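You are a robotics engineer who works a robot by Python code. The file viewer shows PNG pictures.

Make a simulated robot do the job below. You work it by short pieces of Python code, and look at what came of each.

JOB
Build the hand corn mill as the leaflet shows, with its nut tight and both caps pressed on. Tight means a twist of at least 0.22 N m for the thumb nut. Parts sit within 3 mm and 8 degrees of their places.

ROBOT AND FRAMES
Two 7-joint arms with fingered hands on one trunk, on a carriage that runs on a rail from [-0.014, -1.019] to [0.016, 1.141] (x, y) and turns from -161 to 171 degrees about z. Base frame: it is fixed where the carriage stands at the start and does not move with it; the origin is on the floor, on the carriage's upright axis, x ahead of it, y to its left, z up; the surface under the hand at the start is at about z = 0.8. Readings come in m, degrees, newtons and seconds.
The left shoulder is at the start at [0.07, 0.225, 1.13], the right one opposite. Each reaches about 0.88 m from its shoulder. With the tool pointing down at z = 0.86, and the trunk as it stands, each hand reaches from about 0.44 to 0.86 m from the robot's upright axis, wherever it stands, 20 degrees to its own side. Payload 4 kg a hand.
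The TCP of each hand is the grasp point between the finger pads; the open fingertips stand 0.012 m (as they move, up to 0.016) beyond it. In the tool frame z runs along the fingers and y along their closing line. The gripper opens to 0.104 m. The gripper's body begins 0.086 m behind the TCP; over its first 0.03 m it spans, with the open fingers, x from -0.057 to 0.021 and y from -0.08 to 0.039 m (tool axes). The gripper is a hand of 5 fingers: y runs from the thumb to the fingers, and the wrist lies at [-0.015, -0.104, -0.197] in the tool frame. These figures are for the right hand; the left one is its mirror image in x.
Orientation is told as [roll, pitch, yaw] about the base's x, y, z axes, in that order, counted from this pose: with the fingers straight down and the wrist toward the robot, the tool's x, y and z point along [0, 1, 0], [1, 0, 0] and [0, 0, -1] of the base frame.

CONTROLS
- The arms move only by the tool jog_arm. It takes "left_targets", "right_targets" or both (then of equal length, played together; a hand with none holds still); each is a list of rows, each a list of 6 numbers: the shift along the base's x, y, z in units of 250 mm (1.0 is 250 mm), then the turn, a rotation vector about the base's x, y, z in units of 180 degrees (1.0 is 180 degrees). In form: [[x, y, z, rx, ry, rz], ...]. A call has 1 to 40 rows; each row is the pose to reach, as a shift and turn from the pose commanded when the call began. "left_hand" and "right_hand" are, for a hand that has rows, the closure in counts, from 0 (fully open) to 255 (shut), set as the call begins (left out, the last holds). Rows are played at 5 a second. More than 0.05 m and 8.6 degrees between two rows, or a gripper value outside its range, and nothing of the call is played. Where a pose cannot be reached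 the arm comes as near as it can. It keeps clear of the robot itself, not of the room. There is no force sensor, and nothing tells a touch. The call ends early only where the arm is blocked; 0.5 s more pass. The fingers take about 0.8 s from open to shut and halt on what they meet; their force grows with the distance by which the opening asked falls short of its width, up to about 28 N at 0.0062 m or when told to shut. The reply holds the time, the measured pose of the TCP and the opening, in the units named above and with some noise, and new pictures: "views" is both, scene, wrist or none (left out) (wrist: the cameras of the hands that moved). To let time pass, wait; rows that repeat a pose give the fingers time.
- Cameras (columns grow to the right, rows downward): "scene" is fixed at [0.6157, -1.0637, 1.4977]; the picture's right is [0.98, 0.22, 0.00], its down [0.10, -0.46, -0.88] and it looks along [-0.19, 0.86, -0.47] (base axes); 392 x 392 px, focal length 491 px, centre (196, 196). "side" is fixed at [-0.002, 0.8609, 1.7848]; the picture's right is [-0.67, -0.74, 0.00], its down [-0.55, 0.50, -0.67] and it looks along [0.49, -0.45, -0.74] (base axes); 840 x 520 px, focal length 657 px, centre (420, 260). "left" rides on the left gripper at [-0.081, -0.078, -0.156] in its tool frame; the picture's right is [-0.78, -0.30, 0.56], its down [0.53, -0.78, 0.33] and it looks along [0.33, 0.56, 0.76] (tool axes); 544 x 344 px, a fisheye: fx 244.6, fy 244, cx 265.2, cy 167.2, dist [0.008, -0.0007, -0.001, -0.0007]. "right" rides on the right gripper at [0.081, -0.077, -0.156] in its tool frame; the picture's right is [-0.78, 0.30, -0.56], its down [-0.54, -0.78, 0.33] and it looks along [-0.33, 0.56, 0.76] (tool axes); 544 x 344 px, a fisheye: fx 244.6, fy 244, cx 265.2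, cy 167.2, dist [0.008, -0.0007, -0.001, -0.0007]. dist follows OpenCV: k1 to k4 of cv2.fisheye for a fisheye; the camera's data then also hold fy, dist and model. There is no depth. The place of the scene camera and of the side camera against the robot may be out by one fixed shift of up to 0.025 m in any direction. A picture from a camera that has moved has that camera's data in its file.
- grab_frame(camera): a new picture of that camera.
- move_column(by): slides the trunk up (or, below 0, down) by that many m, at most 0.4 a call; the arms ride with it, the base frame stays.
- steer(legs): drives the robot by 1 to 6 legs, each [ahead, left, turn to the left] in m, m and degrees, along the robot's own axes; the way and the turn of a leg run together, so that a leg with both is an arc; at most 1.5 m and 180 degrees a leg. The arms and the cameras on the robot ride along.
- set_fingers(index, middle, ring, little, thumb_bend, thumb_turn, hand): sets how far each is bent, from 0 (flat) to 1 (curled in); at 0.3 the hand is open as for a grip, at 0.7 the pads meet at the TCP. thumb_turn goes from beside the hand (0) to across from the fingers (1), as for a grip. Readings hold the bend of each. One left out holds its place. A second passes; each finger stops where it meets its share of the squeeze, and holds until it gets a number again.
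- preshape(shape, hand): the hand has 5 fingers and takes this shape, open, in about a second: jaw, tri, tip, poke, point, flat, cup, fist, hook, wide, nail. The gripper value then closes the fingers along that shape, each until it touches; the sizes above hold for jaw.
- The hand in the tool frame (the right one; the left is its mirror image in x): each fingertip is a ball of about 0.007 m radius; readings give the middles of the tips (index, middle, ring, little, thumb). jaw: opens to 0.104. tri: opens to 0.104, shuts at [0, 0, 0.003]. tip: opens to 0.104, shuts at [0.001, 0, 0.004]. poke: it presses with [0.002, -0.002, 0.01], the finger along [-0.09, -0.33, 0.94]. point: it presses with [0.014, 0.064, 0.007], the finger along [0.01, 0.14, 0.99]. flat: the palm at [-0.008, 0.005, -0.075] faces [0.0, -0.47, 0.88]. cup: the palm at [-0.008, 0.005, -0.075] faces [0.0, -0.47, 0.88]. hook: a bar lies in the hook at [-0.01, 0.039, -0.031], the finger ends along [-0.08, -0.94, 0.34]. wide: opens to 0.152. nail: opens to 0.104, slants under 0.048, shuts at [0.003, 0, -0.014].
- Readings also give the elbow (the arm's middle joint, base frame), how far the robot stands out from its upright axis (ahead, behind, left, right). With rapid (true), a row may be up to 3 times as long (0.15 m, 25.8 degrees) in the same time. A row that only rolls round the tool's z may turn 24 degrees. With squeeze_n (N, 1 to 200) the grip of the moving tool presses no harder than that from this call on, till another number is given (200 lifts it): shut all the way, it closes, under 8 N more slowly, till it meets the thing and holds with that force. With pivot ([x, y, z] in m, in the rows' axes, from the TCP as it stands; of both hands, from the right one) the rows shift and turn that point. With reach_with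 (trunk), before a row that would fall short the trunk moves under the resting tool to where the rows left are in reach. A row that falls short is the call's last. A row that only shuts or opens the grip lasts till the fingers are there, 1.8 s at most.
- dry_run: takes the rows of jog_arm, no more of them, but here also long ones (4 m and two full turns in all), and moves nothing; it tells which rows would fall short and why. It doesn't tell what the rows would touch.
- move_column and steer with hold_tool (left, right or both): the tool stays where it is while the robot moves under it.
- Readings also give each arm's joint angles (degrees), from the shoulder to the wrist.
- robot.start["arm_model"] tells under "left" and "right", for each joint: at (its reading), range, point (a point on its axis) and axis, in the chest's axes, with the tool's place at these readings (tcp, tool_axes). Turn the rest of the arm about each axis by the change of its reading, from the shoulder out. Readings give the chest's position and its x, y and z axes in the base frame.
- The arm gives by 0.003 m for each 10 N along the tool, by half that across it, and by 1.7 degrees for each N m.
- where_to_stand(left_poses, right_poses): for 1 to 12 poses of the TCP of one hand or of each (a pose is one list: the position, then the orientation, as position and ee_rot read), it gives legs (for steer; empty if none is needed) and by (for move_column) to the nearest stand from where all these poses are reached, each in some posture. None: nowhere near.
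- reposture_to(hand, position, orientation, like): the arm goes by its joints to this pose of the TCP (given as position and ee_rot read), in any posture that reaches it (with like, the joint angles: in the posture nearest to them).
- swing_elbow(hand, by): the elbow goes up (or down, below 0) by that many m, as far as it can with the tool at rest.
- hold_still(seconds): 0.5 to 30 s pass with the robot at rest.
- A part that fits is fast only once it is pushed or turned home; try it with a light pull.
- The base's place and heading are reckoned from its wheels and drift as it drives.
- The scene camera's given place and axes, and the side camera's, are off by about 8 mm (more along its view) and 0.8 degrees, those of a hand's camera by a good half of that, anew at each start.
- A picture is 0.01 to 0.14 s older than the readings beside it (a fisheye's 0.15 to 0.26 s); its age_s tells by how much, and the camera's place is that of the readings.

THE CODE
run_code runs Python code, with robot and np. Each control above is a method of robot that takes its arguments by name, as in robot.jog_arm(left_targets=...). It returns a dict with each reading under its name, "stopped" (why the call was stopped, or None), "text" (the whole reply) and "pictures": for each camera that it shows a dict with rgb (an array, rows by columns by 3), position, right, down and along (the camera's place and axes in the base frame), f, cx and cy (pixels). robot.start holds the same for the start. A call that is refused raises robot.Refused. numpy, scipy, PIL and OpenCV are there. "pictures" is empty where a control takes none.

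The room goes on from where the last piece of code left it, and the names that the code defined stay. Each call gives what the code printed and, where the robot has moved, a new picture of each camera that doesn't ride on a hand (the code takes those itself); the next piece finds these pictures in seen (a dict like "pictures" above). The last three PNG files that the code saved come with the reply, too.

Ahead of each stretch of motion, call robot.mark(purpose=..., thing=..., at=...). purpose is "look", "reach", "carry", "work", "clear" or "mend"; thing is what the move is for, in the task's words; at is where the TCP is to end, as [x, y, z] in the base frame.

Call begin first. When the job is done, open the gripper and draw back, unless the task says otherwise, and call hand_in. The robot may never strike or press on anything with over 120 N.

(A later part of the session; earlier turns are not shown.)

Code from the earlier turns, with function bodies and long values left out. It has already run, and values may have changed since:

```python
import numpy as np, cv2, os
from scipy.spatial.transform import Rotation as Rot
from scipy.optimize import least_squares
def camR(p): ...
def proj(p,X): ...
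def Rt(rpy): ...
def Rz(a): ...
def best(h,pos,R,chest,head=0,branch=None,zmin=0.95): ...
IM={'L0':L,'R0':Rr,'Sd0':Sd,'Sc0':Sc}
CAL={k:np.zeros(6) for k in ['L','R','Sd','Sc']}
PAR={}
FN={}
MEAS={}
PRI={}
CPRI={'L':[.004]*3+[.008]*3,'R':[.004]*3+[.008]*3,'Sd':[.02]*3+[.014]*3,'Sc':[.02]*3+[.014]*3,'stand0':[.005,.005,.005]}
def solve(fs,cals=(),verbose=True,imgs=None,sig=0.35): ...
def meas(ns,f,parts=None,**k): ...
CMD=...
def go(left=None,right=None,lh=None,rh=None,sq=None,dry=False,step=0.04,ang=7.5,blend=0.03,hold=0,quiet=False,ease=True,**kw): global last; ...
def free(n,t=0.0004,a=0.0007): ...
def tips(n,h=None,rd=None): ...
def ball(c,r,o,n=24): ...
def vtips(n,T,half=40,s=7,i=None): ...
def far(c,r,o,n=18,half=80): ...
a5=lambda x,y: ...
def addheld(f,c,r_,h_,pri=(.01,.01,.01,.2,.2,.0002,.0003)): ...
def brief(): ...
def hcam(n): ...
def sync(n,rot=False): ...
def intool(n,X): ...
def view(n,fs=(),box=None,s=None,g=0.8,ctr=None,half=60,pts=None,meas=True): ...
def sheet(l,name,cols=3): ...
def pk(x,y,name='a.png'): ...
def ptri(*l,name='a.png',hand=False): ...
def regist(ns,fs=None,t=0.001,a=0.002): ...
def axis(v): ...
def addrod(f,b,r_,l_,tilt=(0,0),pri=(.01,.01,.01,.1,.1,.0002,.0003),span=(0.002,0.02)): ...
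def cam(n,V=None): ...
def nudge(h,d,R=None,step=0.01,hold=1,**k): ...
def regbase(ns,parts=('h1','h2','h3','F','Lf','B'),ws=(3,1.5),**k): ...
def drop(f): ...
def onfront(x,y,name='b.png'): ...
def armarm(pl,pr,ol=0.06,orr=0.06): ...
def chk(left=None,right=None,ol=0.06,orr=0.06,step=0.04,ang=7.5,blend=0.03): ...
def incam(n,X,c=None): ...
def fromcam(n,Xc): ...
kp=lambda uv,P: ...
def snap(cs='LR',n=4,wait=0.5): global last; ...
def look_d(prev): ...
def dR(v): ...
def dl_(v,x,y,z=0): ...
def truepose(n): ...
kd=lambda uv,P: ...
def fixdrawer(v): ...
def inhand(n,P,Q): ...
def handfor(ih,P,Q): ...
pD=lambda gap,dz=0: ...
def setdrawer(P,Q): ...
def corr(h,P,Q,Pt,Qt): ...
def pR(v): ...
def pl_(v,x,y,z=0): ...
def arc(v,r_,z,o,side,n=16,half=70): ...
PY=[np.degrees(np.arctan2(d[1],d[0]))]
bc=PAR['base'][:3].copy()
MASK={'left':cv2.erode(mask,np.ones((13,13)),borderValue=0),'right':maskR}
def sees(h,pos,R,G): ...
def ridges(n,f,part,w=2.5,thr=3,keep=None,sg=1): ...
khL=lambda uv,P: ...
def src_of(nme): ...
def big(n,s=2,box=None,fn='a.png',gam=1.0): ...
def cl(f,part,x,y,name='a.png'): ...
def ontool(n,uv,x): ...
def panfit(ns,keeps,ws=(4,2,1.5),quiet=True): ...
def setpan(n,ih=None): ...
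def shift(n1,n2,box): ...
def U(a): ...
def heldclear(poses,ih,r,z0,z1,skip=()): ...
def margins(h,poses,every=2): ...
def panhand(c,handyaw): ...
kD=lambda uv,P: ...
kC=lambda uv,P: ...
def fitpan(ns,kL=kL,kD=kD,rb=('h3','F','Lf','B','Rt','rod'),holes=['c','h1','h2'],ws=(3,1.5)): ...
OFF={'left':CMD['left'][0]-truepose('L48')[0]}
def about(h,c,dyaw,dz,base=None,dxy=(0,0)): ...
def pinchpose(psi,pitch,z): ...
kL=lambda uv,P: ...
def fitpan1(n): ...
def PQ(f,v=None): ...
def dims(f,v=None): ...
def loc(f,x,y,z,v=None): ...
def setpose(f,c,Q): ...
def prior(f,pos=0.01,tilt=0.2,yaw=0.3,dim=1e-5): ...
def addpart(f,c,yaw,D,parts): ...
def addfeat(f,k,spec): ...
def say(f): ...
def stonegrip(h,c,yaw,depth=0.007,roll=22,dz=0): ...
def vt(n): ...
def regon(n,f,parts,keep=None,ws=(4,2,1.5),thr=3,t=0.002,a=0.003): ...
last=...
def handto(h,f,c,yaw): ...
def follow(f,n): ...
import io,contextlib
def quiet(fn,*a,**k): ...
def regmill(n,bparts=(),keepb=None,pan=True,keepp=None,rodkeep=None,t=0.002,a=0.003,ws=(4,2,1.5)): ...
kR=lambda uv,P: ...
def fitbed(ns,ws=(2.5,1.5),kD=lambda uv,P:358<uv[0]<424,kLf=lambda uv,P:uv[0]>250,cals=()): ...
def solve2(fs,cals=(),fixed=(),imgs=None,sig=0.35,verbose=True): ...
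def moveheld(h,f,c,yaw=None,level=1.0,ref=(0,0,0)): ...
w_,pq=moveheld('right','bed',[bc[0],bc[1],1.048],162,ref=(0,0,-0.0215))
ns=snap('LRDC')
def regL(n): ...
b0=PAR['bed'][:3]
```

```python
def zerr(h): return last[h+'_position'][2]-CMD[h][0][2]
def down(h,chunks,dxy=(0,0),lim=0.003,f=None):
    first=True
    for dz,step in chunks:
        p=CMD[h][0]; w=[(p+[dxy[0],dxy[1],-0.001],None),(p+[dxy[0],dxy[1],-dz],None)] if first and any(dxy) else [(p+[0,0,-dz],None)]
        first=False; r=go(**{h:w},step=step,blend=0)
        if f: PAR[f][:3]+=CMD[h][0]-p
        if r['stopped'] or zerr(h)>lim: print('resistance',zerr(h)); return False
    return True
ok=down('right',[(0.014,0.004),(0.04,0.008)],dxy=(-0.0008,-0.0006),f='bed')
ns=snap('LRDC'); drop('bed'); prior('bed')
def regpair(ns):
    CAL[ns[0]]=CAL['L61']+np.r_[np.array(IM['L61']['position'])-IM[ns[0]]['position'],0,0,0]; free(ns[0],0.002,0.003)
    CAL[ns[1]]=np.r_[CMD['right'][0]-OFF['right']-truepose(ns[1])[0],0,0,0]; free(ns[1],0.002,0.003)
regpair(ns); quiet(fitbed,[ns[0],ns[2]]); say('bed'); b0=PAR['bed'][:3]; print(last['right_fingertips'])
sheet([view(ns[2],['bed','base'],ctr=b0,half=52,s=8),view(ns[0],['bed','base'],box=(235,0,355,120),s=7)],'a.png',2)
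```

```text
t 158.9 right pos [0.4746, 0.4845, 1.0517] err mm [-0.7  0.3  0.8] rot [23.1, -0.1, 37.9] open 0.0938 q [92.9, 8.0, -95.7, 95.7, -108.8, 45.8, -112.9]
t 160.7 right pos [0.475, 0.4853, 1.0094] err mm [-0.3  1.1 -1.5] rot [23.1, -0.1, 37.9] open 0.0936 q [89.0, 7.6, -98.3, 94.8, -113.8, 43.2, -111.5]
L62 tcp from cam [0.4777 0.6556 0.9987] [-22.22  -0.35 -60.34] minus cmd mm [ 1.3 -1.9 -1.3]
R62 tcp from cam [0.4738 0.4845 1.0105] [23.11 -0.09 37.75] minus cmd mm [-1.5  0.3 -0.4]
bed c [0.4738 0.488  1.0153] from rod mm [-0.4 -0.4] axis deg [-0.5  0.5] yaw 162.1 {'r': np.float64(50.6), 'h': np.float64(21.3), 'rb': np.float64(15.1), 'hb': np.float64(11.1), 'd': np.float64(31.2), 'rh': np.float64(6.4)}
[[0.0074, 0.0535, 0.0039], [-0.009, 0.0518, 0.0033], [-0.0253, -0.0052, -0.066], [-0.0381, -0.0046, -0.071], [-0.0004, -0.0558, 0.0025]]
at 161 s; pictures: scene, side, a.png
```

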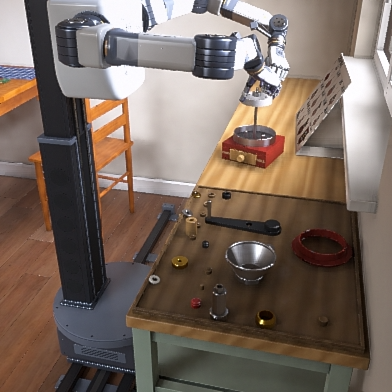

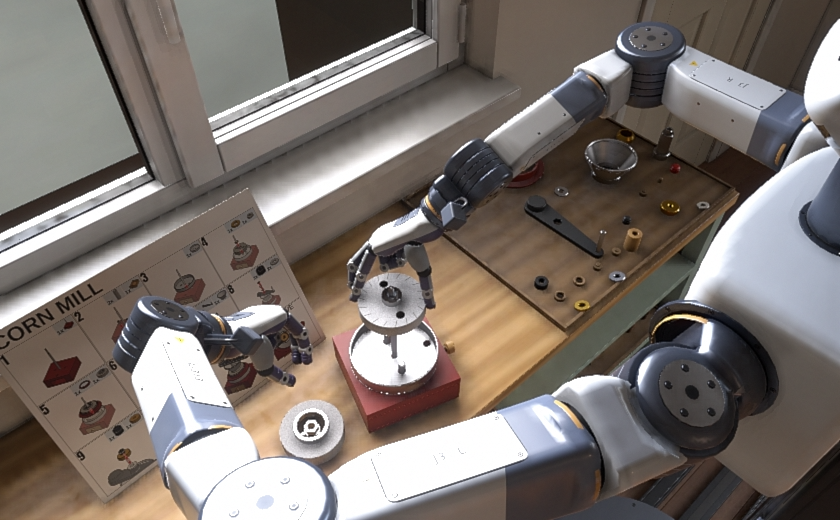

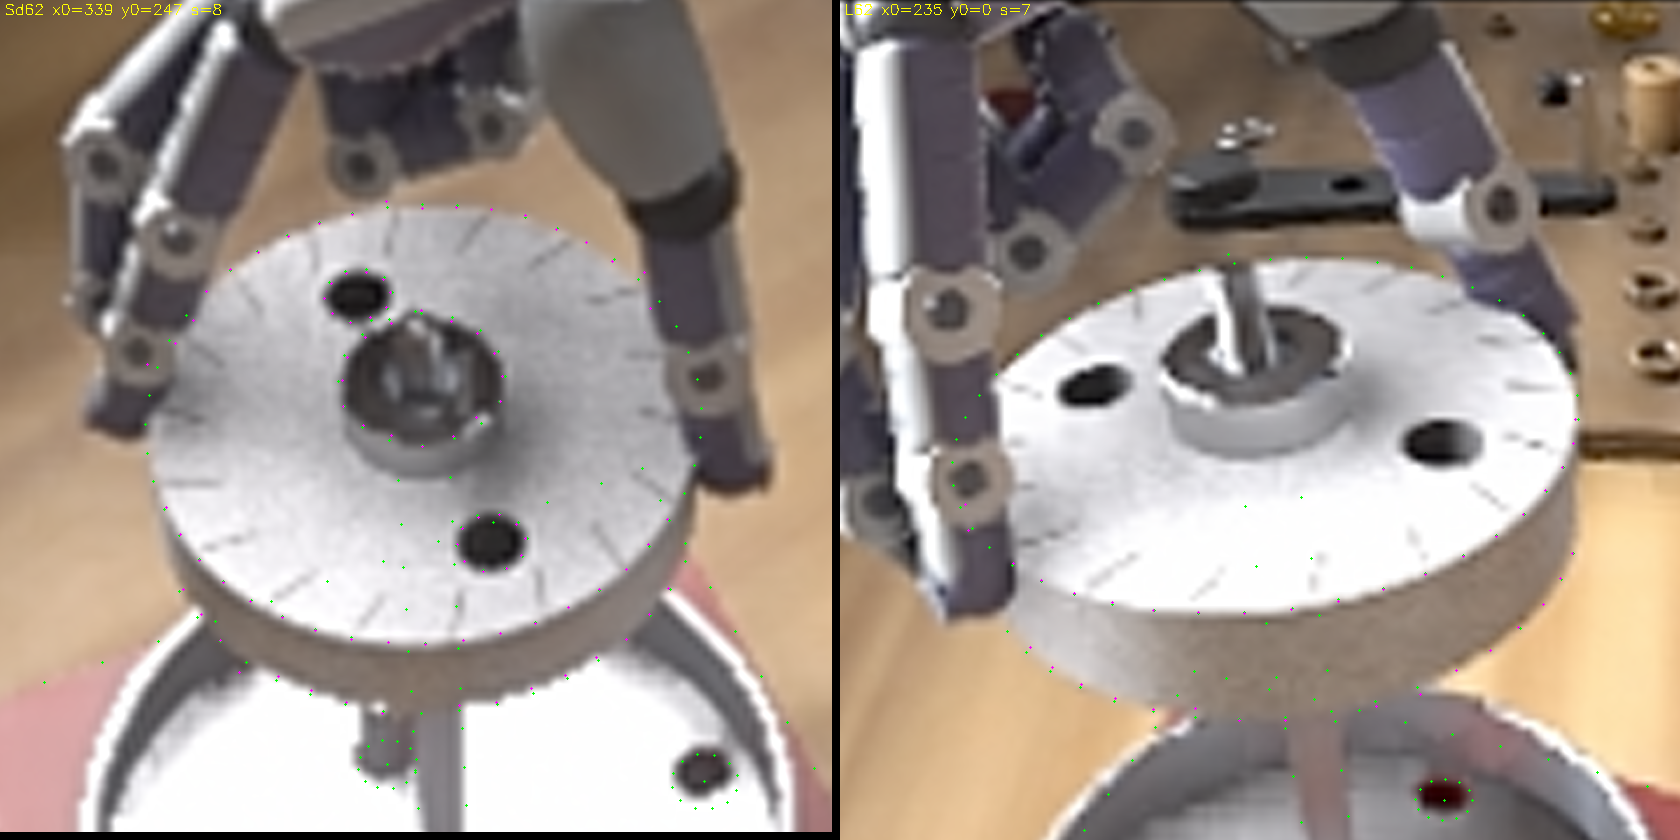

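```python
ok=down('right',[(0.055,0.012),(0.048,0.012)],f='bed')
ns=snap('LRDC'); drop('bed'); prior('bed')
regpair(ns); quiet(fitbed,[ns[0],ns[2]],kD=lambda uv,P:364<uv[0]<422); say('bed'); b0=PAR['bed'][:3]; print(last['right_fingertips'])
sheet([view(ns[2],['bed','base'],ctr=b0,half=52,s=8),view(ns[0],['bed','base'],box=(215,20,385,190),s=5),view(ns[1],['bed'],s=1)],'a.png',2)
```

```text
t 163.1 right pos [0.4752, 0.4861, 0.9561] err mm [-0.1  1.9  0.2] rot [23.1, -0.1, 37.8] open 0.0937 q [83.4, 6.9, -101.3, 92.5, -120.5, 39.9, -110.0]
t 164.6 right pos [0.4745, 0.4856, 0.9082] err mm [-0.8  1.4  0.3] rot [23.1, -0.1, 37.9] open 0.0937 q [78.3, 6.0, -103.6, 88.8, -125.4, 36.7, -109.9]
L63 tcp from cam [0.4774 0.6555 0.9992] [-22.22  -0.35 -60.34] minus cmd mm [ 1.  -2.  -0.8]
R63 tcp from cam [0.4746 0.486  0.9082] [23.09 -0.16 37.73] minus cmd mm [-0.7  1.7  0.3]
bed c [0.4736 0.4885 0.912 ] from rod mm [-0.5  0.2] axis deg [-0.4  2.3] yaw 162.1 {'r': np.float64(50.6), 'h': np.float64(21.3), 'rb': np.float64(15.1), 'hb': np.float64(11.1), 'd': np.float64(31.2), 'rh': np.float64(6.4)}
[[0.0067, 0.0535, 0.0042], [-0.009, 0.0518, 0.0033], [-0.0253, -0.0052, -0.066], [-0.0381, -0.0046, -0.071], [-0.0004, -0.0558, 0.0025]]
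at 165 s; pictures: scene, side, a.png
```

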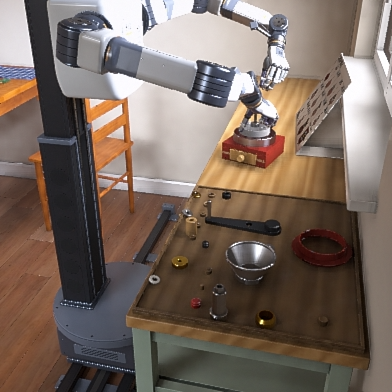

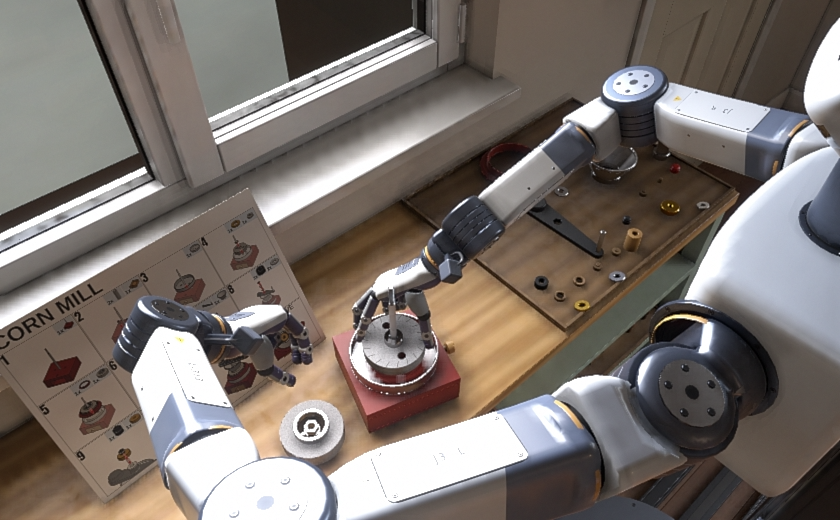

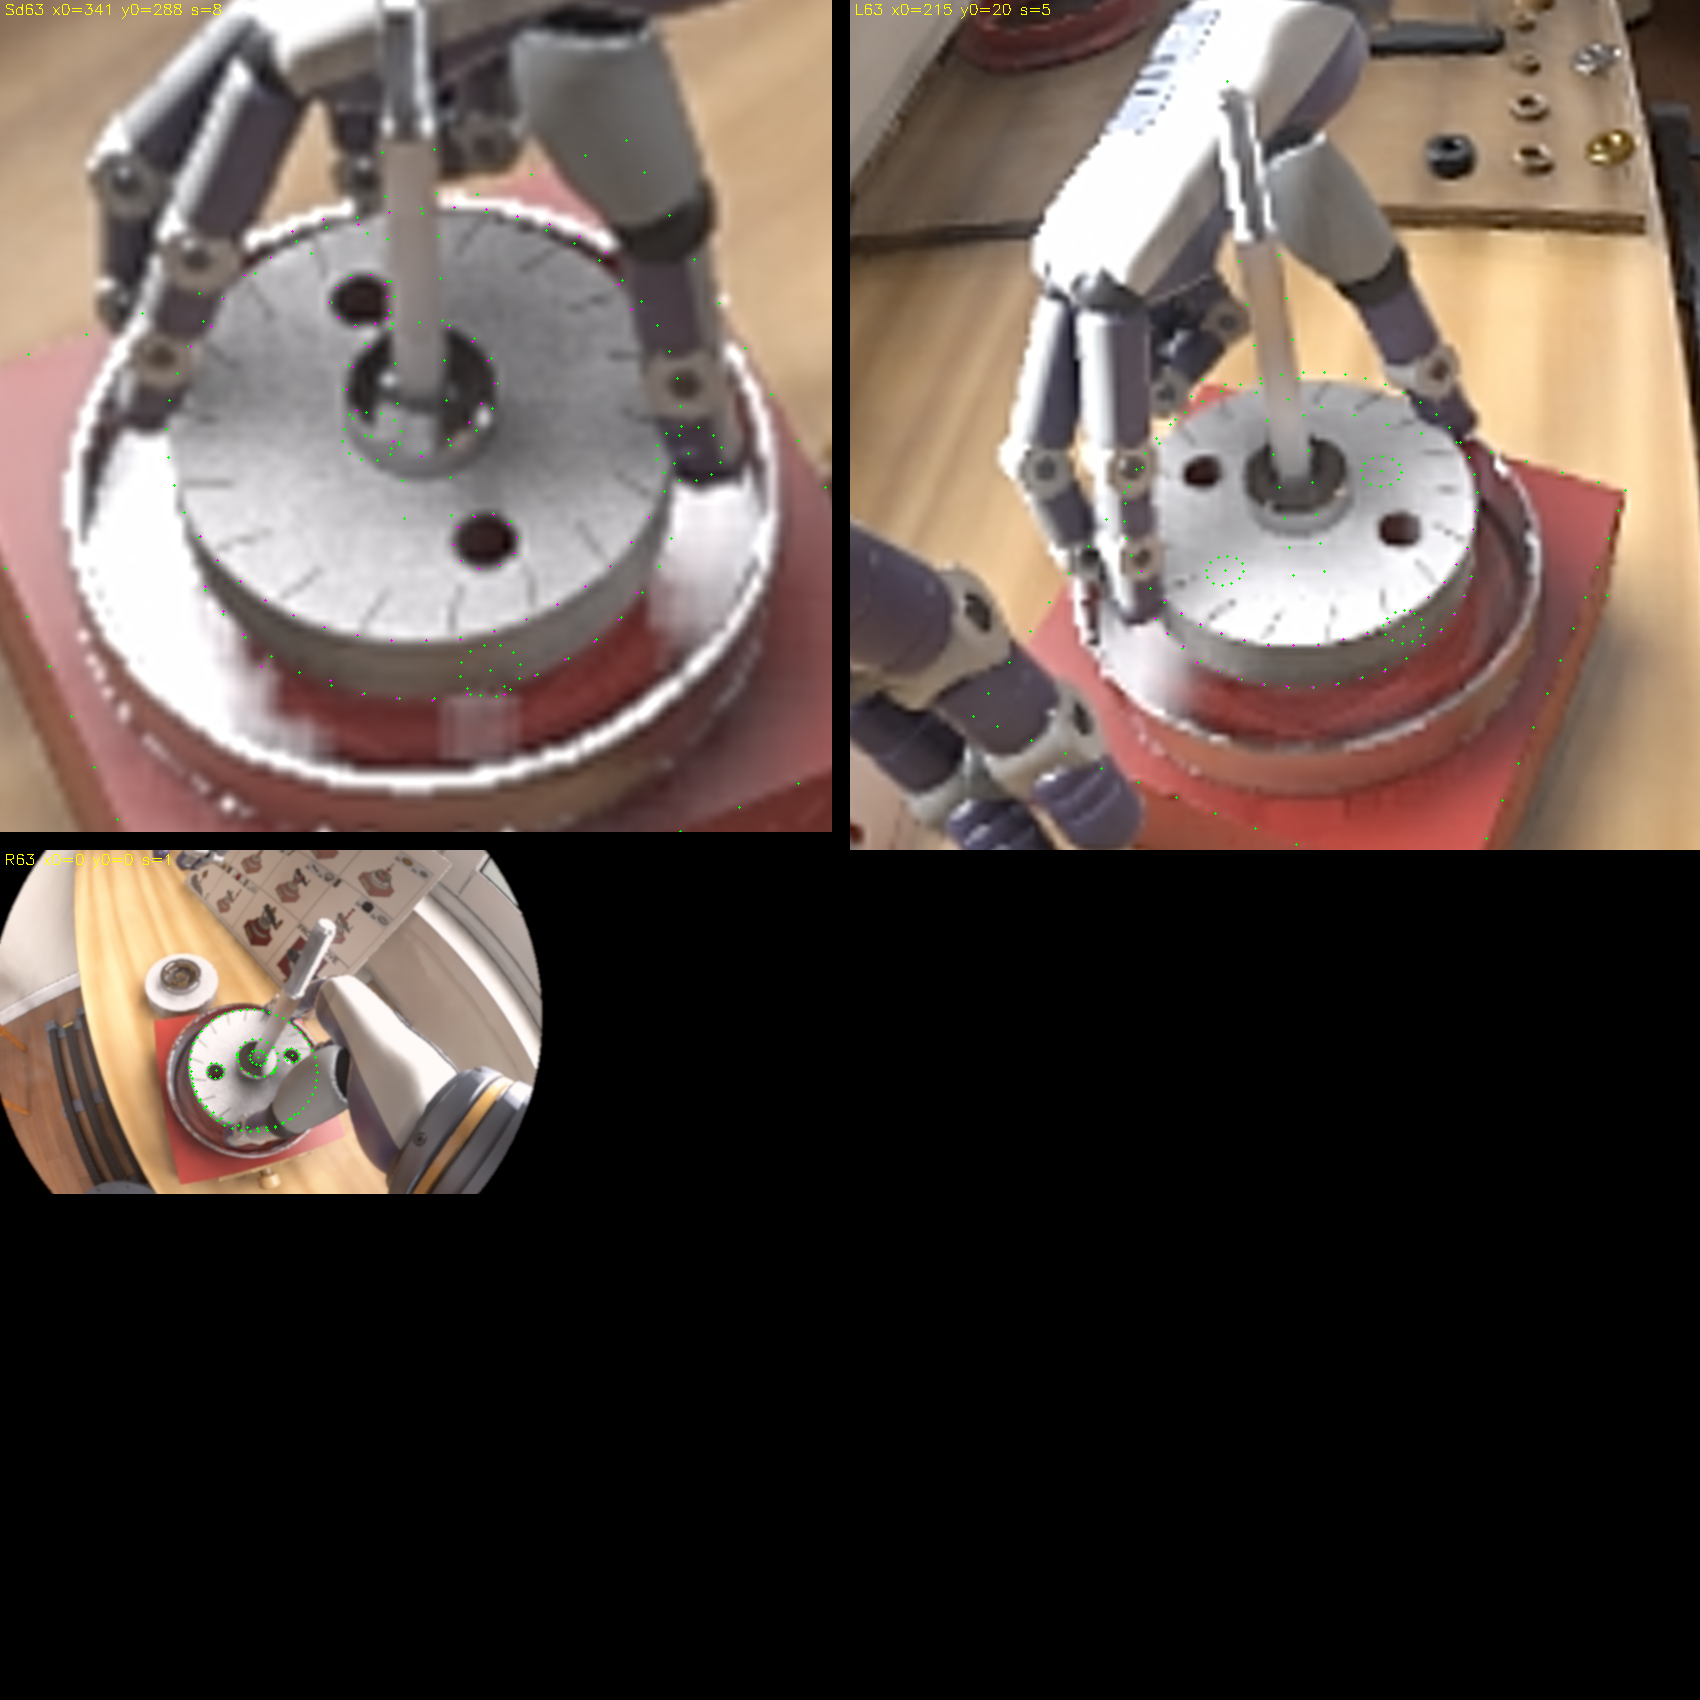

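```python
ok=down('right',[(0.009,0.003),(0.0145,0.005)],f='bed',lim=0.0025)
ns=snap('LRDC'); drop('bed'); prior('bed')
regpair(ns); quiet(fitbed,[ns[0],ns[2]],kD=lambda uv,P:366<uv[0]<422); say('bed'); b0=PAR['bed'][:3]; print(last['right_fingertips'])
sheet([view(ns[2],['bed'],ctr=b0,half=52,s=8),view(ns[0],['bed'],box=(225,50,385,200),s=5)],'a.png',2)
```

```text
t 166.0 right pos [0.4744, 0.486, 0.8976] err mm [-0.9  1.8 -1.3] rot [23.1, -0.1, 37.9] open 0.0937 q [77.3, 5.8, -103.9, 88.1, -126.4, 36.1, -109.7]
t 166.9 right pos [0.4762, 0.4858, 0.8863] err mm [0.9 1.6 1.9] rot [23.1, -0.4, 37.7] open 0.0939 q [76.0, 5.5, -104.4, 86.9, -127.6, 35.1, -109.8]
L64 tcp from cam [0.4771 0.6554 0.9993] [-22.2   -0.35 -60.34] minus cmd mm [ 0.7 -2.1 -0.7]
R64 tcp from cam [0.4752 0.4856 0.8869] [23.16 -0.35 37.71] minus cmd mm [-0.1  1.3  2.5]
bed c [0.4736 0.4882 0.8891] from rod mm [-0.6 -0.1] axis deg [0.6 0.5] yaw 165.5 {'r': np.float64(50.6), 'h': np.float64(21.3), 'rb': np.float64(15.1), 'hb': np.float64(11.1), 'd': np.float64(31.2), 'rh': np.float64(6.4)}
[[0.007, 0.0538, 0.0058], [-0.0088, 0.0507, 0.0048], [-0.0253, -0.0052, -0.066], [-0.0381, -0.0046, -0.071], [-0.0004, -0.0558, 0.0025]]
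at 167 s; pictures: scene, side, a.png
```

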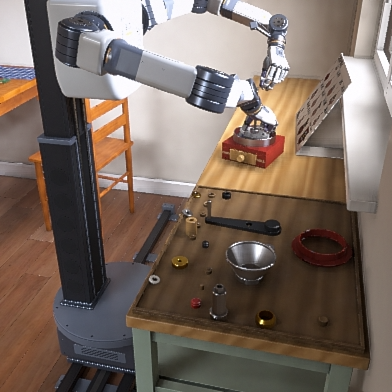

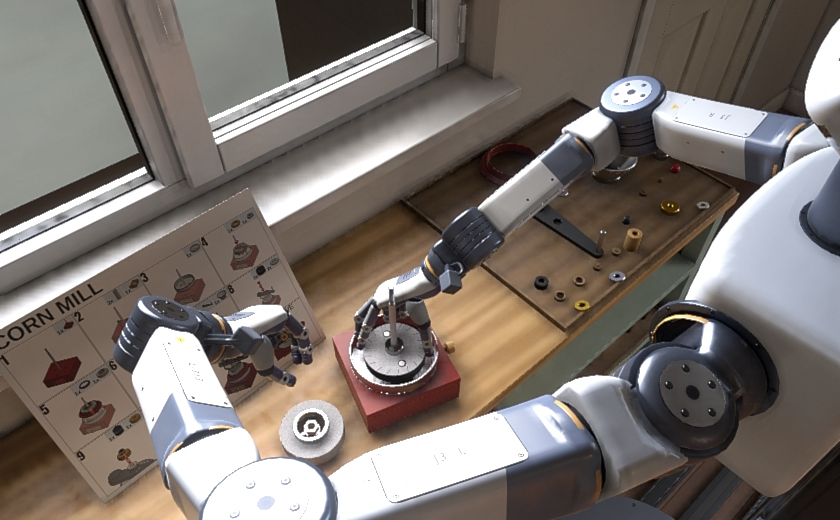

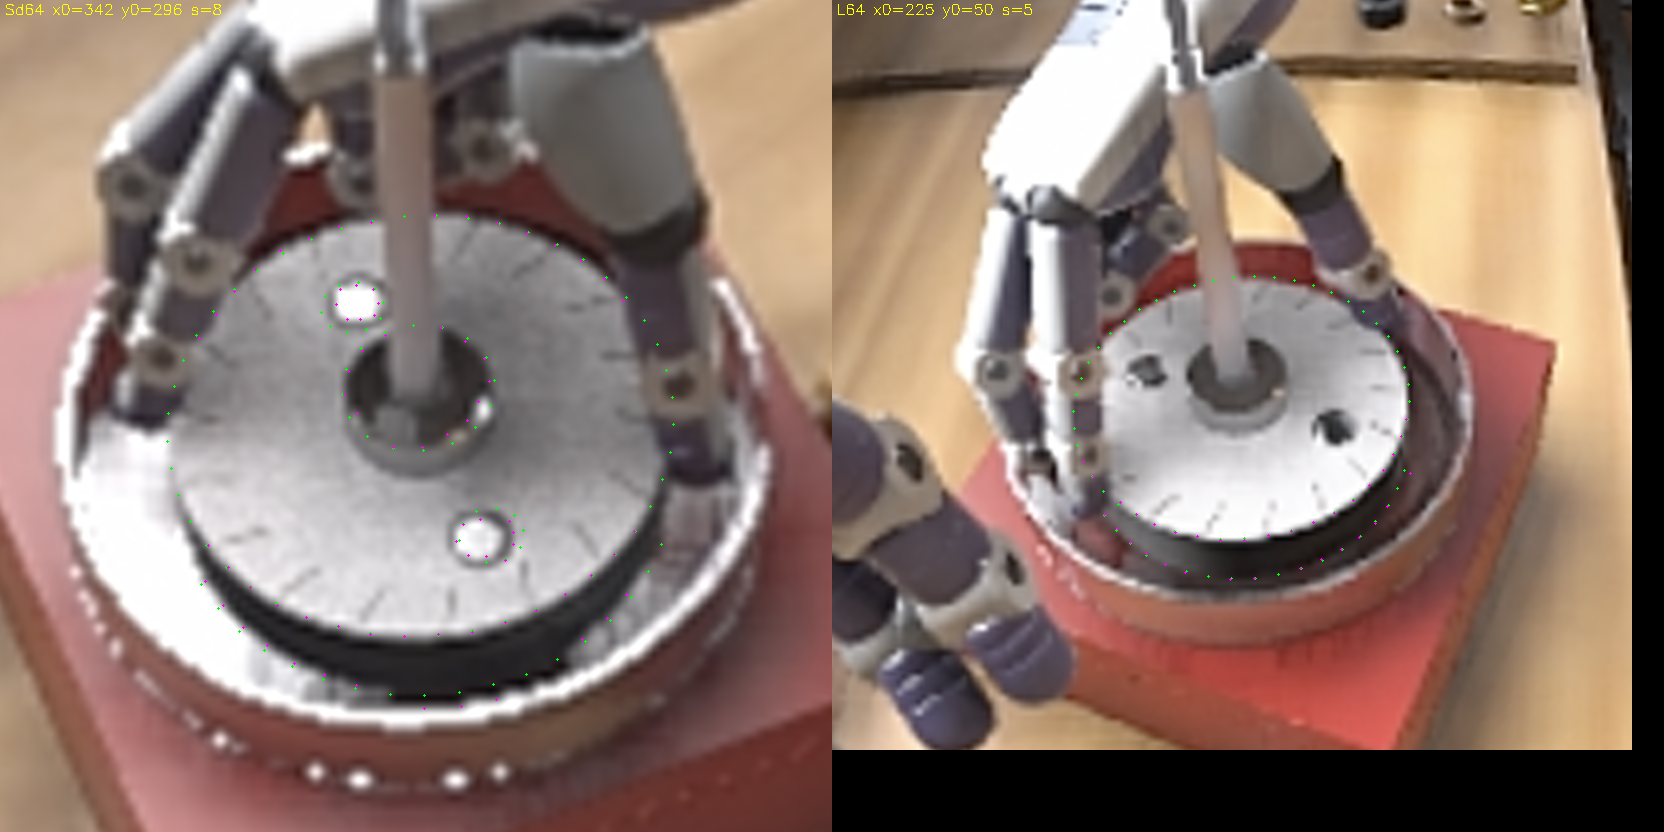

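```python
W3={'brass':np.array([0.351,0.143,0.819]),'B':np.array([0.350,0.039,0.820]),'white':np.array([0.348,-0.257,0.818])}
def bestviews(X,k=6,names=None):
    o=[]
    for n in (names or IM):
        try: c=cam(n)
        except Exception: continue
        uv=proj(c,X)[0]; Hh,Ww=c['rgb'].shape[:2]; d=np.linalg.norm(X-c['position'])
        if not(10<uv[0]<Ww-10 and 10<uv[1]<Hh-10) or (X-c['position'])@camR(c)[:,2]<0: continue
        if n[0] in 'LR' and not MASK[{'L':'left','R':'right'}[n[0]]][int(uv[1]),int(uv[0])]: continue
        o.append((round(1000*d/c['f'],2),n))
    return sorted(o)[:k]
for k,X in W3.items(): print(k,bestviews(X,25))
```

```text
brass [(np.float64(0.96), 'L6'), (np.float64(0.96), 'L9'), (np.float64(0.97), 'L7'), (np.float64(0.97), 'L8'), (np.float64(1.03), 'L3'), (np.float64(1.03), 'L4'), (np.float64(1.07), 'L10'), (np.float64(1.11), 'L5'), (np.float64(1.54), 'L2'), (np.float64(1.57), 'R32'), (np.float64(1.65), 'R6'), (np.float64(1.65), 'R7'), (np.float64(1.65), 'R8'), (np.float64(1.65), 'R9'), (np.float64(1.88), 'Sd0'), (np.float64(1.88), 'Sd1'), (np.float64(1.88), 'Sd11'), (np.float64(1.88), 'Sd12'), (np.float64(1.88), 'Sd16'), (np.float64(1.88), 'Sd17'), (np.float64(1.88), 'Sd18'), (np.float64(1.88), 'Sd19'), (np.float64(1.88), 'Sd2'), (np.float64(1.88), 'Sd20'), (np.float64(1.88), 'Sd24')]
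B [(np.float64(0.79), 'L23'), (np.float64(0.8), 'L22'), (np.float64(1.01), 'L21'), (np.float64(1.07), 'L24'), (np.float64(1.26), 'L6'), (np.float64(1.26), 'L8'), (np.float64(1.27), 'L7'), (np.float64(1.33), 'L10'), (np.float64(1.34), 'L3'), (np.float64(1.35), 'L4'), (np.float64(1.38), 'L5'), (np.float64(1.77), 'L2'), (np.float64(1.98), 'Sd0'), (np.float64(1.98), 'Sd1'), (np.float64(1.98), 'Sd11'), (np.float64(1.98), 'Sd12'), (np.float64(1.98), 'Sd16'), (np.float64(1.98), 'Sd17'), (np.float64(1.98), 'Sd18'), (np.float64(1.98), 'Sd19'), (np.float64(1.98), 'Sd2'), (np.float64(1.98), 'Sd20'), (np.float64(1.98), 'Sd24'), (np.float64(1.98), 'Sd25'), (np.float64(1.98), 'Sd28')]
white [(np.float64(1.68), 'L24'), (np.float64(2.02), 'R20'), (np.float64(2.02), 'R21'), (np.float64(2.02), 'R24'), (np.float64(2.23), 'Sc0'), (np.float64(2.23), 'Sc1'), (np.float64(2.23), 'Sc10'), (np.float64(2.23), 'Sc25'), (np.float64(2.23), 'Sc4'), (np.float64(2.23), 'Sc43'), (np.float64(2.23), 'Sc44'), (np.float64(2.23), 'Sc46'), (np.float64(2.23), 'Sc47'), (np.float64(2.23), 'Sc48'), (np.float64(2.23), 'Sc49'), (np.float64(2.23), 'Sc50'), (np.float64(2.23), 'Sc53'), (np.float64(2.23), 'Sc54'), (np.float64(2.23), 'Sc56'), (np.float64(2.23), 'Sc58'), (np.float64(2.23), 'Sc59'), (np.float64(2.23), 'Sc60'), (np.float64(2.23), 'Sc61'), (np.float64(2.23), 'Sc62'), (np.float64(2.23), 'Sc63')]
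at 167 s; pictures: none, as the robot has not moved
```

```python
l=[view(n,[],ctr=W3['brass'],half=hf,s=int(460/2/hf)) for n,hf in(('L9',32),('L3',32),('L2',23),('R32',23))]+[view(n,[],ctr=W3['B'],half=hf,s=int(460/2/hf)) for n,hf in(('L23',38),('L21',32),('L6',28),('Sd53',16))]+[view(n,[],ctr=W3['white'],half=hf,s=int(460/2/hf)) for n,hf in(('L24',19),('R20',16),('Sc53',14),('Sd53',14))]
sheet(l,'a.png',4)
```

```text
at 167 s; pictures: a.png
```

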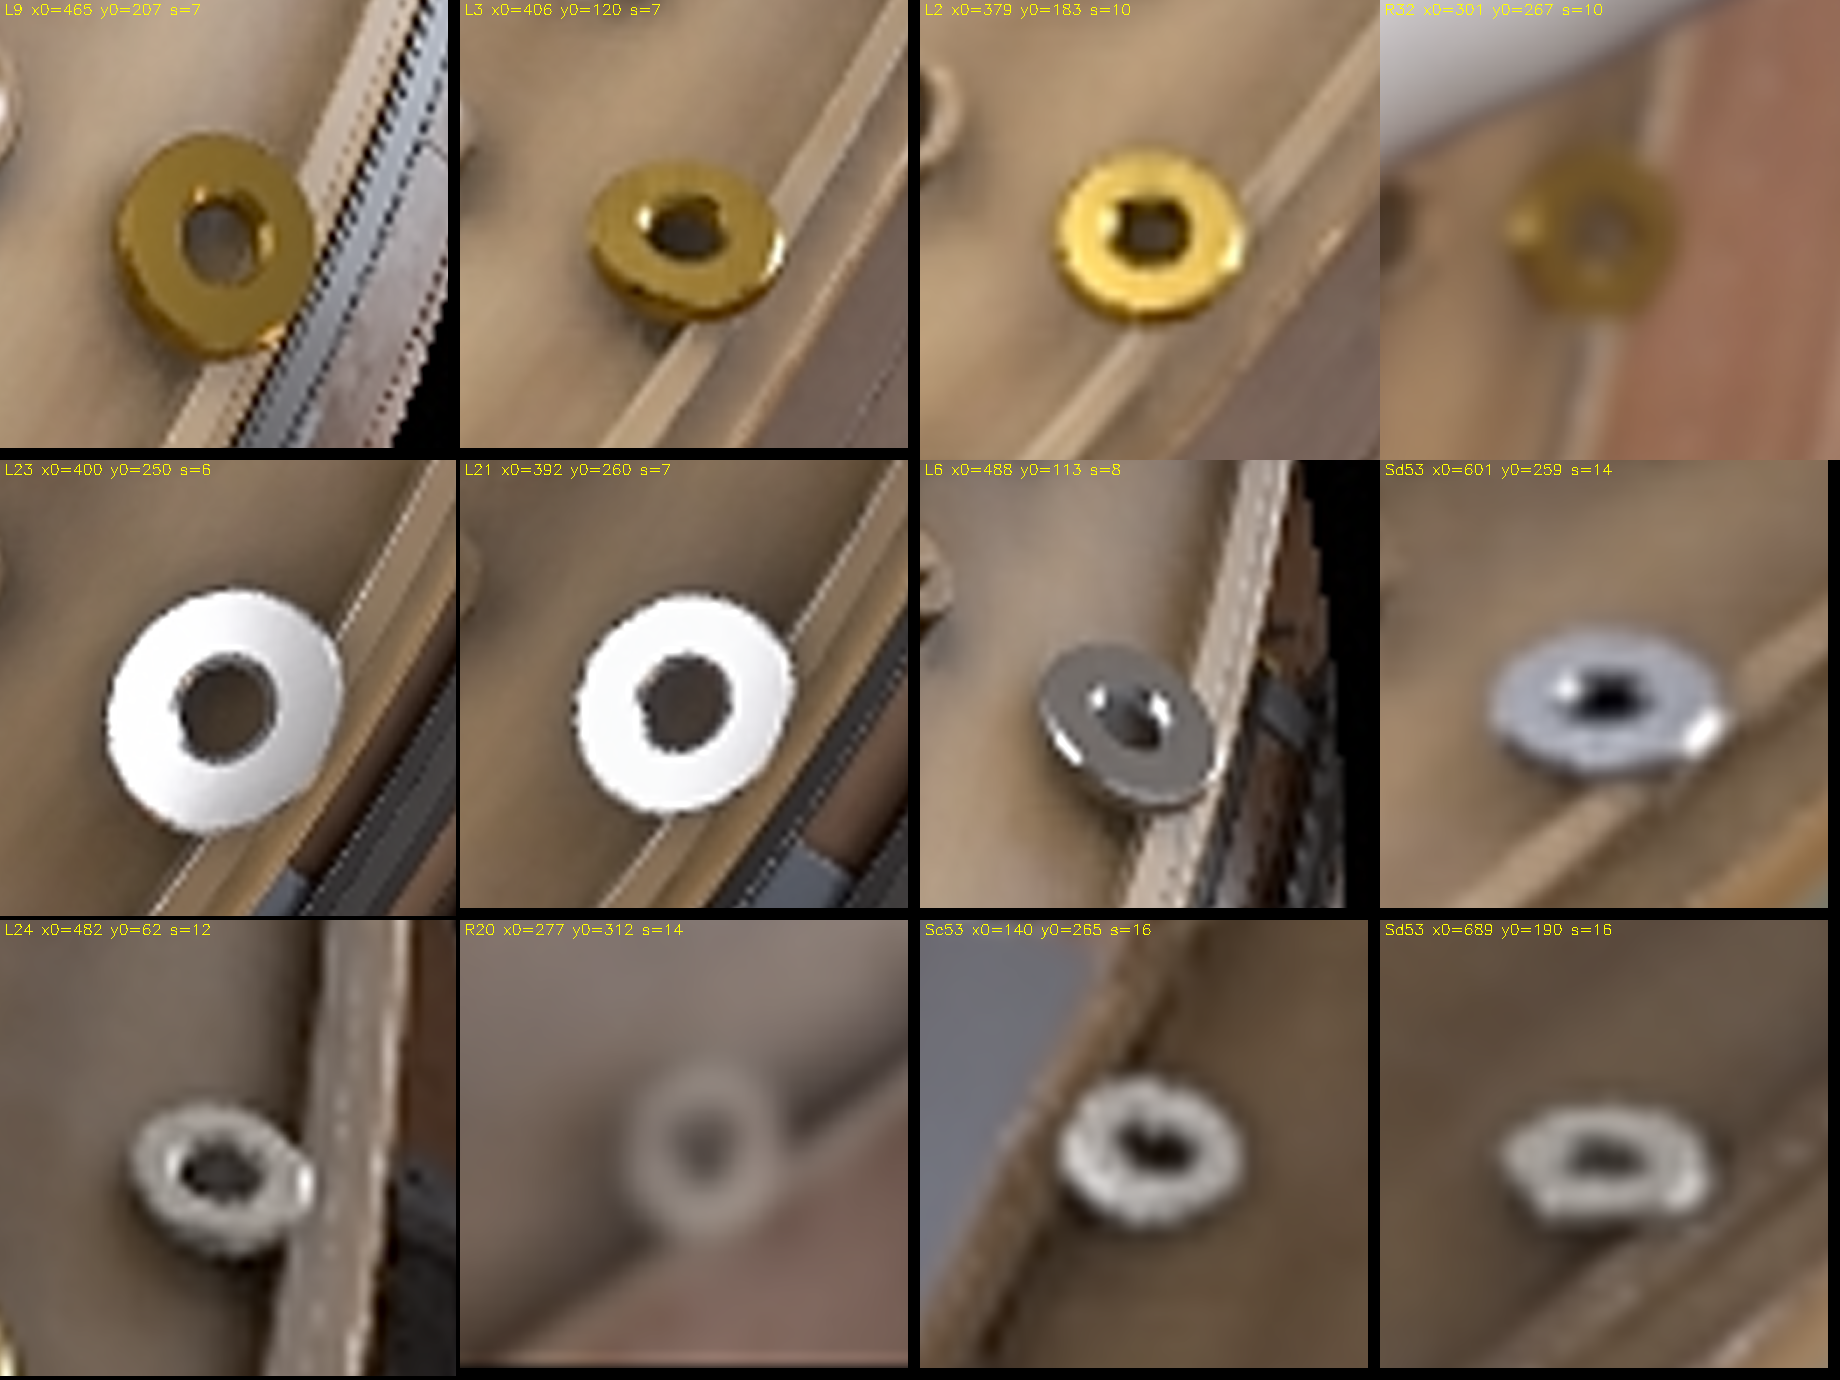

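```python
WP=dict(far=('far','0,0,0,r',12,75),near=('near','0,0,-h,r',12,75),hn=('near','0,0,0,ri',6,70),hf=('far','0,0,-h,ri',6,60),top=('circ','0,0,0,r',20),cc=('pt','0,0,0'))
def fitw(f,ims,ws=(2.5,1.5),parts=('far','near','hn'),cals=(),thr=5,verbose=True):
    for w in ws:
        meas(ims,f,parts,w=w,thr=thr); solve2([f],cals,verbose=verbose and w==ws[-1])
    if verbose: say(f)
addpart('bw',W3['brass'],0,dict(r=0.0135,ri=0.0055,h=0.0035),WP); PAR['bw'][4]=0.3; prior('bw',0.003,0.2,1e-5,0.002)
fitw('bw',['L9','L3','L2','L6','Sd53'],cals=[n for n in ['L9','L3','L2','L6'] if n in CAL])
addpart('wB',W3['B'],0,dict(r=0.0145,ri=0.0055,h=0.003),WP); PAR['wB'][4]=0.3; prior('wB',0.003,0.2,1e-5,0.002)
for n in ('L23','L21','L24'): free(n,0.001,0.002)
fitw('wB',['L23','L21','L6','L3','Sd53'],cals=['L23','L21','L6','L3'])
addpart('ww',W3['white'],0,dict(r=0.0115,ri=0.005,h=0.003),WP); PAR['ww'][4]=0.3; prior('ww',0.003,0.2,1e-5,0.002)
fitw('ww',['L24','Sc53','Sd53'],cals=['L24'])
l=[view(n,['bw'],ctr=W3['brass'],half=hf,s=int(460/2/hf)) for n,hf in(('L9',23),('L3',23),('L2',16),('Sd53',14))]+[view(n,['wB'],ctr=W3['B'],half=hf,s=int(460/2/hf)) for n,hf in(('L23',28),('L21',23),('L6',19),('Sd53',14))]+[view(n,['ww'],ctr=W3['white'],half=hf,s=int(460/2/hf)) for n,hf in(('L24',14),('R20',14),('Sc53',12),('Sd53',12))]
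sheet(l,'a.png',4)
```

```text
calL3 [ 0.4 -1.2  0.3 -0.4  0.   0.1] +- [0.5 0.9 1.  1.9 1.9 2. ]
calL2 [-0.5  0.6  0.1  0.4  0.4 -0.2] +- [0.4 0.5 0.6 1.  1.1 1.2]
bw [351.8 145.7 820.7  51.3 292.8  -0. ] +- [ 0.2  0.2  0.4 18.9 11.3  0. ]
{('L9', 'bw'): (29, 0.24), ('L3', 'bw'): (29, 0.14), ('L2', 'bw'): (30, 0.26), ('L6', 'bw'): (15, 1.36), ('Sd53', 'bw'): (30, 0.19)}
bw c [0.3518 0.1457 0.8207] from rod mm [-122.4 -342.6] axis deg [16.5 -2.9] yaw -0.0 {'r': np.float64(13.7), 'ri': np.float64(6.6), 'h': np.float64(0.4)}
Traceback (most recent call last):
  File "code124", line 10, in <module>
    fitw('wB',['L23','L21','L6','L3','Sd53'],cals=['L23','L21','L6','L3'])
    ~~~~^^^^^^^^^^^^^^^^^^^^^^^^^^^^^^^^^^^^^^^^^^^^^^^^^^^^^^^^^^^^^^^^^^
  File "code124", line 4, in fitw
    meas(ims,f,parts,w=w,thr=thr); solve2([f],cals,verbose=verbose and w==ws[-1])
                                   ~~~~~~^^^^^^^^^^^^^^^^^^^^^^^^^^^^^^^^^^^^^^^^
  File "code117", line 2, in solve2
    keys=[('cal'+c,CAL[c]) for c in cals]+[(f,PAR[f]) for f in fs]; x0=np.concatenate([v for k,v in keys])
                   ~~~^^^
KeyError: 'L6'
at 167 s; pictures: none, as the robot has not moved
```

```python
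for n in ('L9','L6','L23','L21','L24','L3','L2'): free(n,0.001,0.002)
drop('bw'); PAR['bw'][6:]=[0.014,0.006,0.004]; PAR['bw'][2]+=0.0005; prior('bw',0.003,0.2,1e-5,[0.001,0.001,0.0002])
fitw('bw',['L9','L3','L2','Sd53'],cals=['L9','L3','L2'],ws=(1.5,1.2),parts=('far','near'))
drop('wB'); PAR['wB'][6:]=[0.0145,0.006,0.003]; prior('wB',0.003,0.2,1e-5,[0.001,0.001,0.0002])
fitw('wB',['L23','L21','L3','Sd53'],cals=['L23','L21','L3'],ws=(3,2,1.2),parts=('far','near'))
addpart('ww',W3['white'],0,dict(r=0.0115,ri=0.005,h=0.003),WP); PAR['ww'][4]=0.3; prior('ww',0.003,0.2,1e-5,[0.001,0.001,0.0002])
fitw('ww',['L24','Sc53','Sd53'],cals=['L24'],parts=('far','near'))
for f in('bw','wB','ww'): addfeat(f,'hole',('circ','0,0,0,ri',10))
def vw(n,f,hf,px=460,meas=False,fs=None,pts=None): return view(n,fs or [f],ctr=PAR[f][:3],half=hf,s=max(1,int(px/2/hf)),meas=meas,pts=pts)
l=[vw(n,'bw',hf) for n,hf in(('L9',23),('L3',23),('L2',16),('Sd53',14))]+[vw(n,'wB',hf) for n,hf in(('L23',28),('L21',23),('L6',19),('Sd53',14))]+[vw(n,'ww',hf) for n,hf in(('L24',14),('R20',14),('Sc53',12),('Sd53',12))]
sheet(l,'a.png',4)
```

```text
calL9 [-0.4 -0.7 -0.3 -0.1  0.  -0.1] +- [0.8 0.7 0.8 1.8 1.9 2. ]
calL3 [ 0.2 -1.3  0.4 -1.  -0.4 -0. ] +- [0.6 0.7 0.8 1.8 1.9 1.9]
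calL2 [-0.4  1.4  0.   1.2  1.1 -0.1] +- [0.7 0.7 0.9 1.6 1.7 1.9]
bw [351.7 145.9 821.1  41.1 260.7  -0. ] +- [ 0.4  0.8  1.1 17.6 19.5  0. ]
{('L9', 'bw'): (24, 0.19), ('L3', 'bw'): (21, 0.1), ('L2', 'bw'): (24, 0.4), ('Sd53', 'bw'): (20, 0.34)}
bw c [0.3517 0.1459 0.8211] from rod mm [-122.5 -342.5] axis deg [14.8 -2.3] yaw -0.0 {'r': np.float64(14.0), 'ri': np.float64(6.0), 'h': np.float64(4.1)}
calL23 [ 0.3 -0.4 -0.  -0.3 -0.3  0.1] +- [0.6 0.6 0.8 1.9 1.9 2. ]
calL21 [ 0.4 -0.3 -0.  -0.3 -0.4  0.1] +- [0.6 0.7 0.9 1.9 1.8 2. ]
calL3 [-0.4 -1.1  1.4 -2.2  0.3 -0.6] +- [0.6 0.9 0.7 1.7 1.9 1.8]
wB [350.5  40.6 821.8  98.3 324.5   0. ] +- [ 0.3  0.6  0.7 13.1 14.5  0. ]
{('L23', 'wB'): (24, 0.12), ('L21', 'wB'): (24, 0.09), ('L3', 'wB'): (23, 0.23), ('Sd53', 'wB'): (24, 0.19)}
wB c [0.3505 0.0406 0.8218] from rod mm [-123.6 -447.8] axis deg [18.2 -5.5] yaw 0.0 {'r': np.float64(14.3), 'ri': np.float64(6.0), 'h': np.float64(3.0)}
calL24 [-0.2 -0.6  1.  -2.   0.3 -0.1] +- [0.7 0.9 0.8 1.6 1.8 1.8]
ww [ 348.2 -256.9  818.3   72.6  257.2   -0. ] +- [ 0.2  0.2  0.2 17.  22.1  0. ]
{('L24', 'ww'): (24, 0.15), ('Sc53', 'ww'): (24, 0.1), ('Sd53', 'ww'): (24, 0.13)}
ww c [ 0.3482 -0.2569  0.8183] from rod mm [-126.  -745.2] axis deg [14.6 -4.1] yaw -0.0 {'r': np.float64(11.4), 'ri': np.float64(5.0), 'h': np.float64(3.0)}
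at 167 s; pictures: a.png
```

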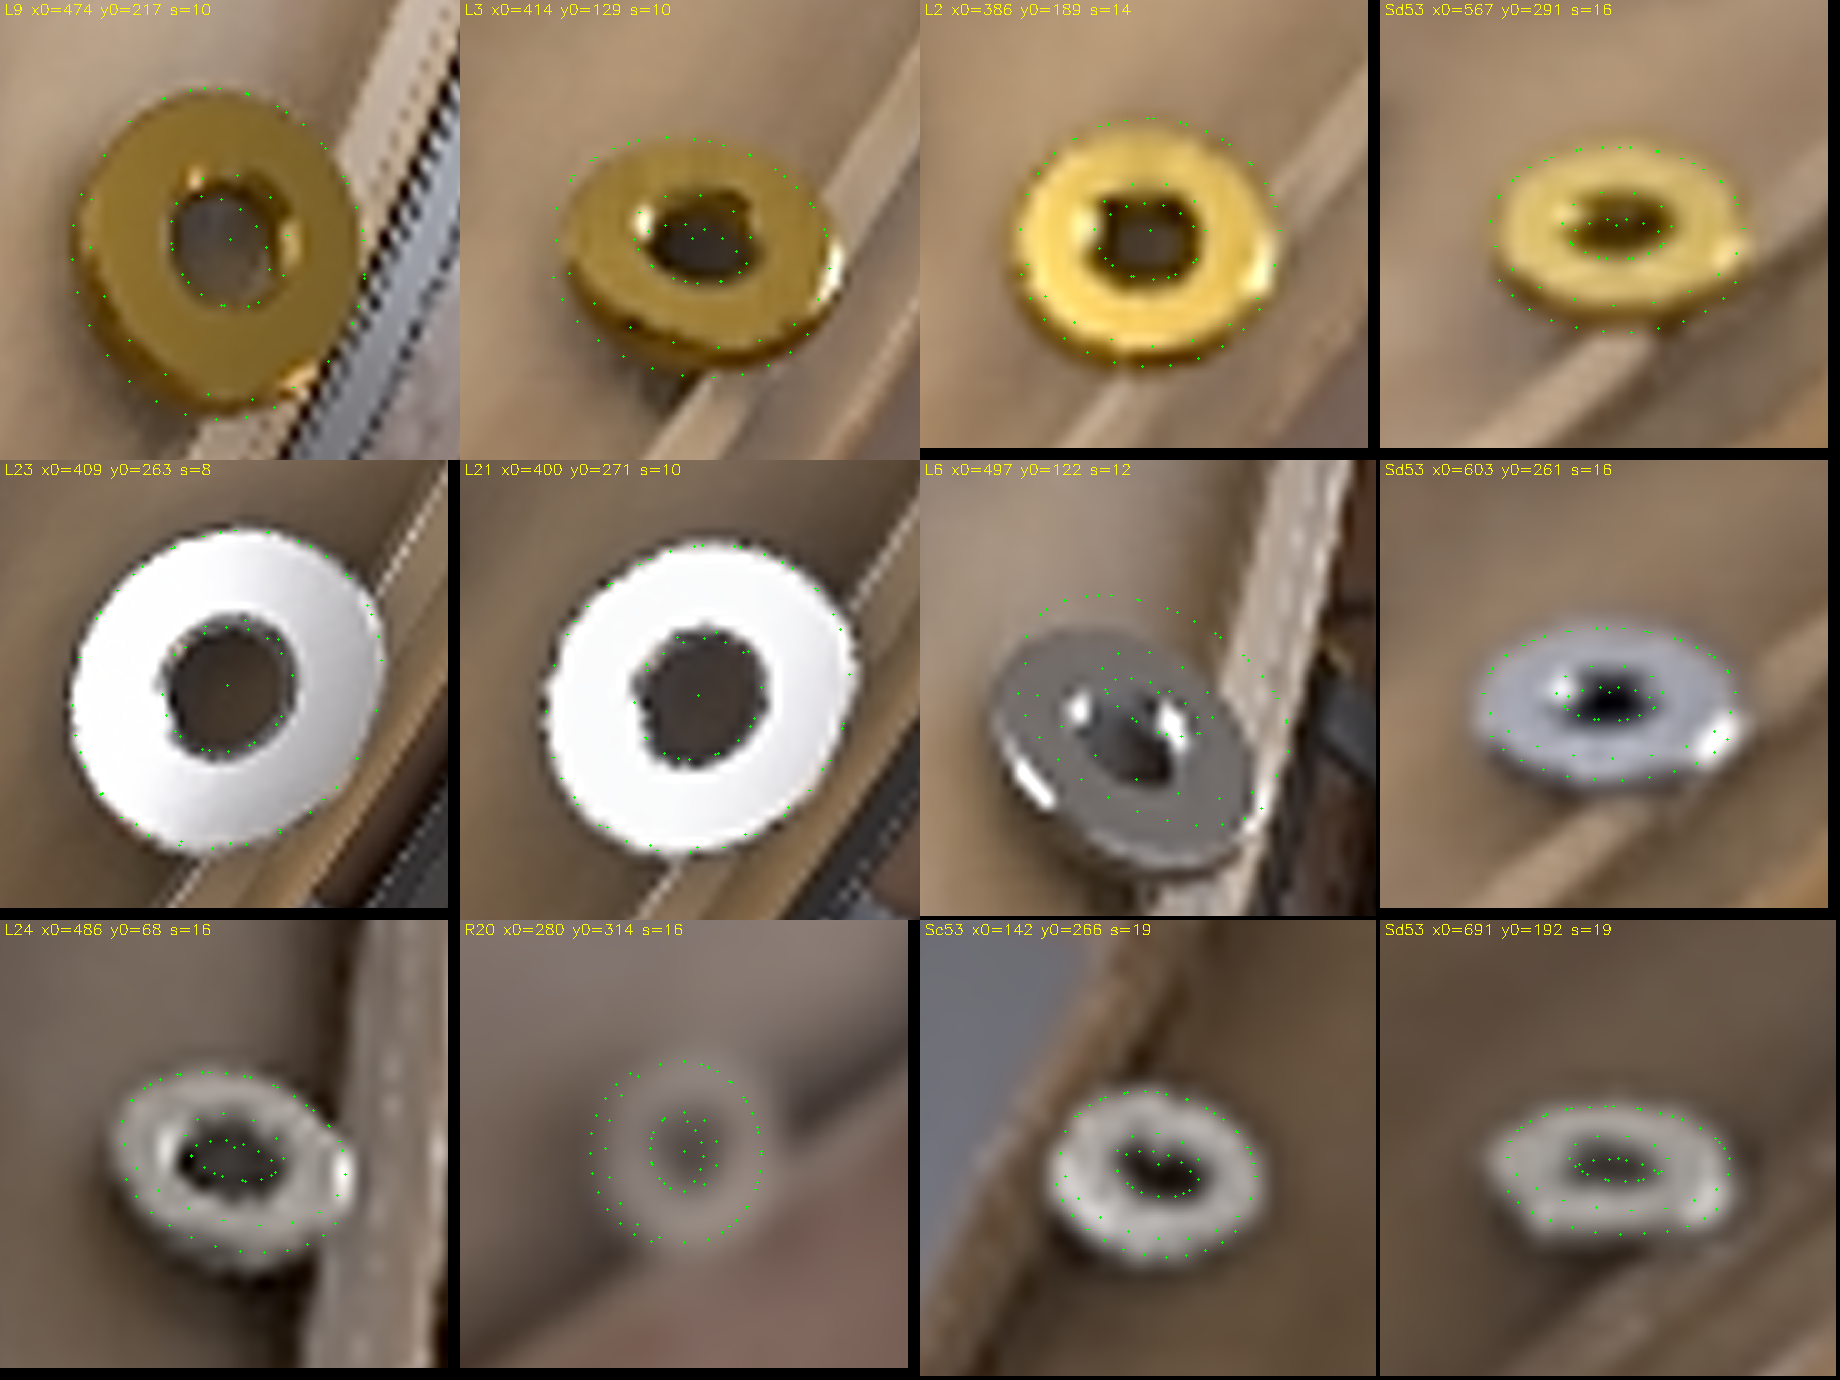

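```python
ch=np.array(last['chest position']); print(ch)
for nme,X in W3.items():
    print(nme,[(yaw,int(best('right',X+[0,0,0.003],Rt([8,0,yaw]),ch,branch=-1)[0]),int(best('right',X+[0,0,0.06],Rt([8,0,yaw]),ch,branch=-1)[0])) for yaw in(-105,-90,-75)])
for yaw in (-90,-60,-30,0,20,40,60):
    print(yaw,[int(best('right',np.r_[bc[:2],z],Rt([24,0,yaw]),ch,branch=-1)[0]) for z in (1.07,0.98,0.9)],np.round(best('right',np.r_[bc[:2],1.07],Rt([24,0,yaw]),ch,branch=-1)[1]))
```

```text
[0.004  0.2823 1.2421]
brass [(-105, 20, 19), (-90, 18, 18), (-75, 15, 15)]
B [(-105, 16, 15), (-90, 13, 11), (-75, 13, 6)]
white [(-105, 24, 25), (-90, 15, 22), (-75, 16, 18)]
-90 [-99, -99, -99] [0. 0. 0. 0. 0. 0. 0.]
-60 [-99, -99, -99] [0. 0. 0. 0. 0. 0. 0.]
-30 [11, 11, 10] [  94.  -12.  -93.   94. -128.   99.  -38.]
0 [22, 22, 17] [  94.   -0.  -93.  102. -129.   76.  -64.]
20 [28, 28, 21] [  92.    6.  -92.  100. -123.   60.  -87.]
40 [30, 30, 29] [  91.    8.  -91.   94. -105.   49. -119.]
60 [14, 15, 12] [  83.    5.  -81.   83.  -88.   55. -157.]
at 167 s; pictures: none, as the robot has not moved
```

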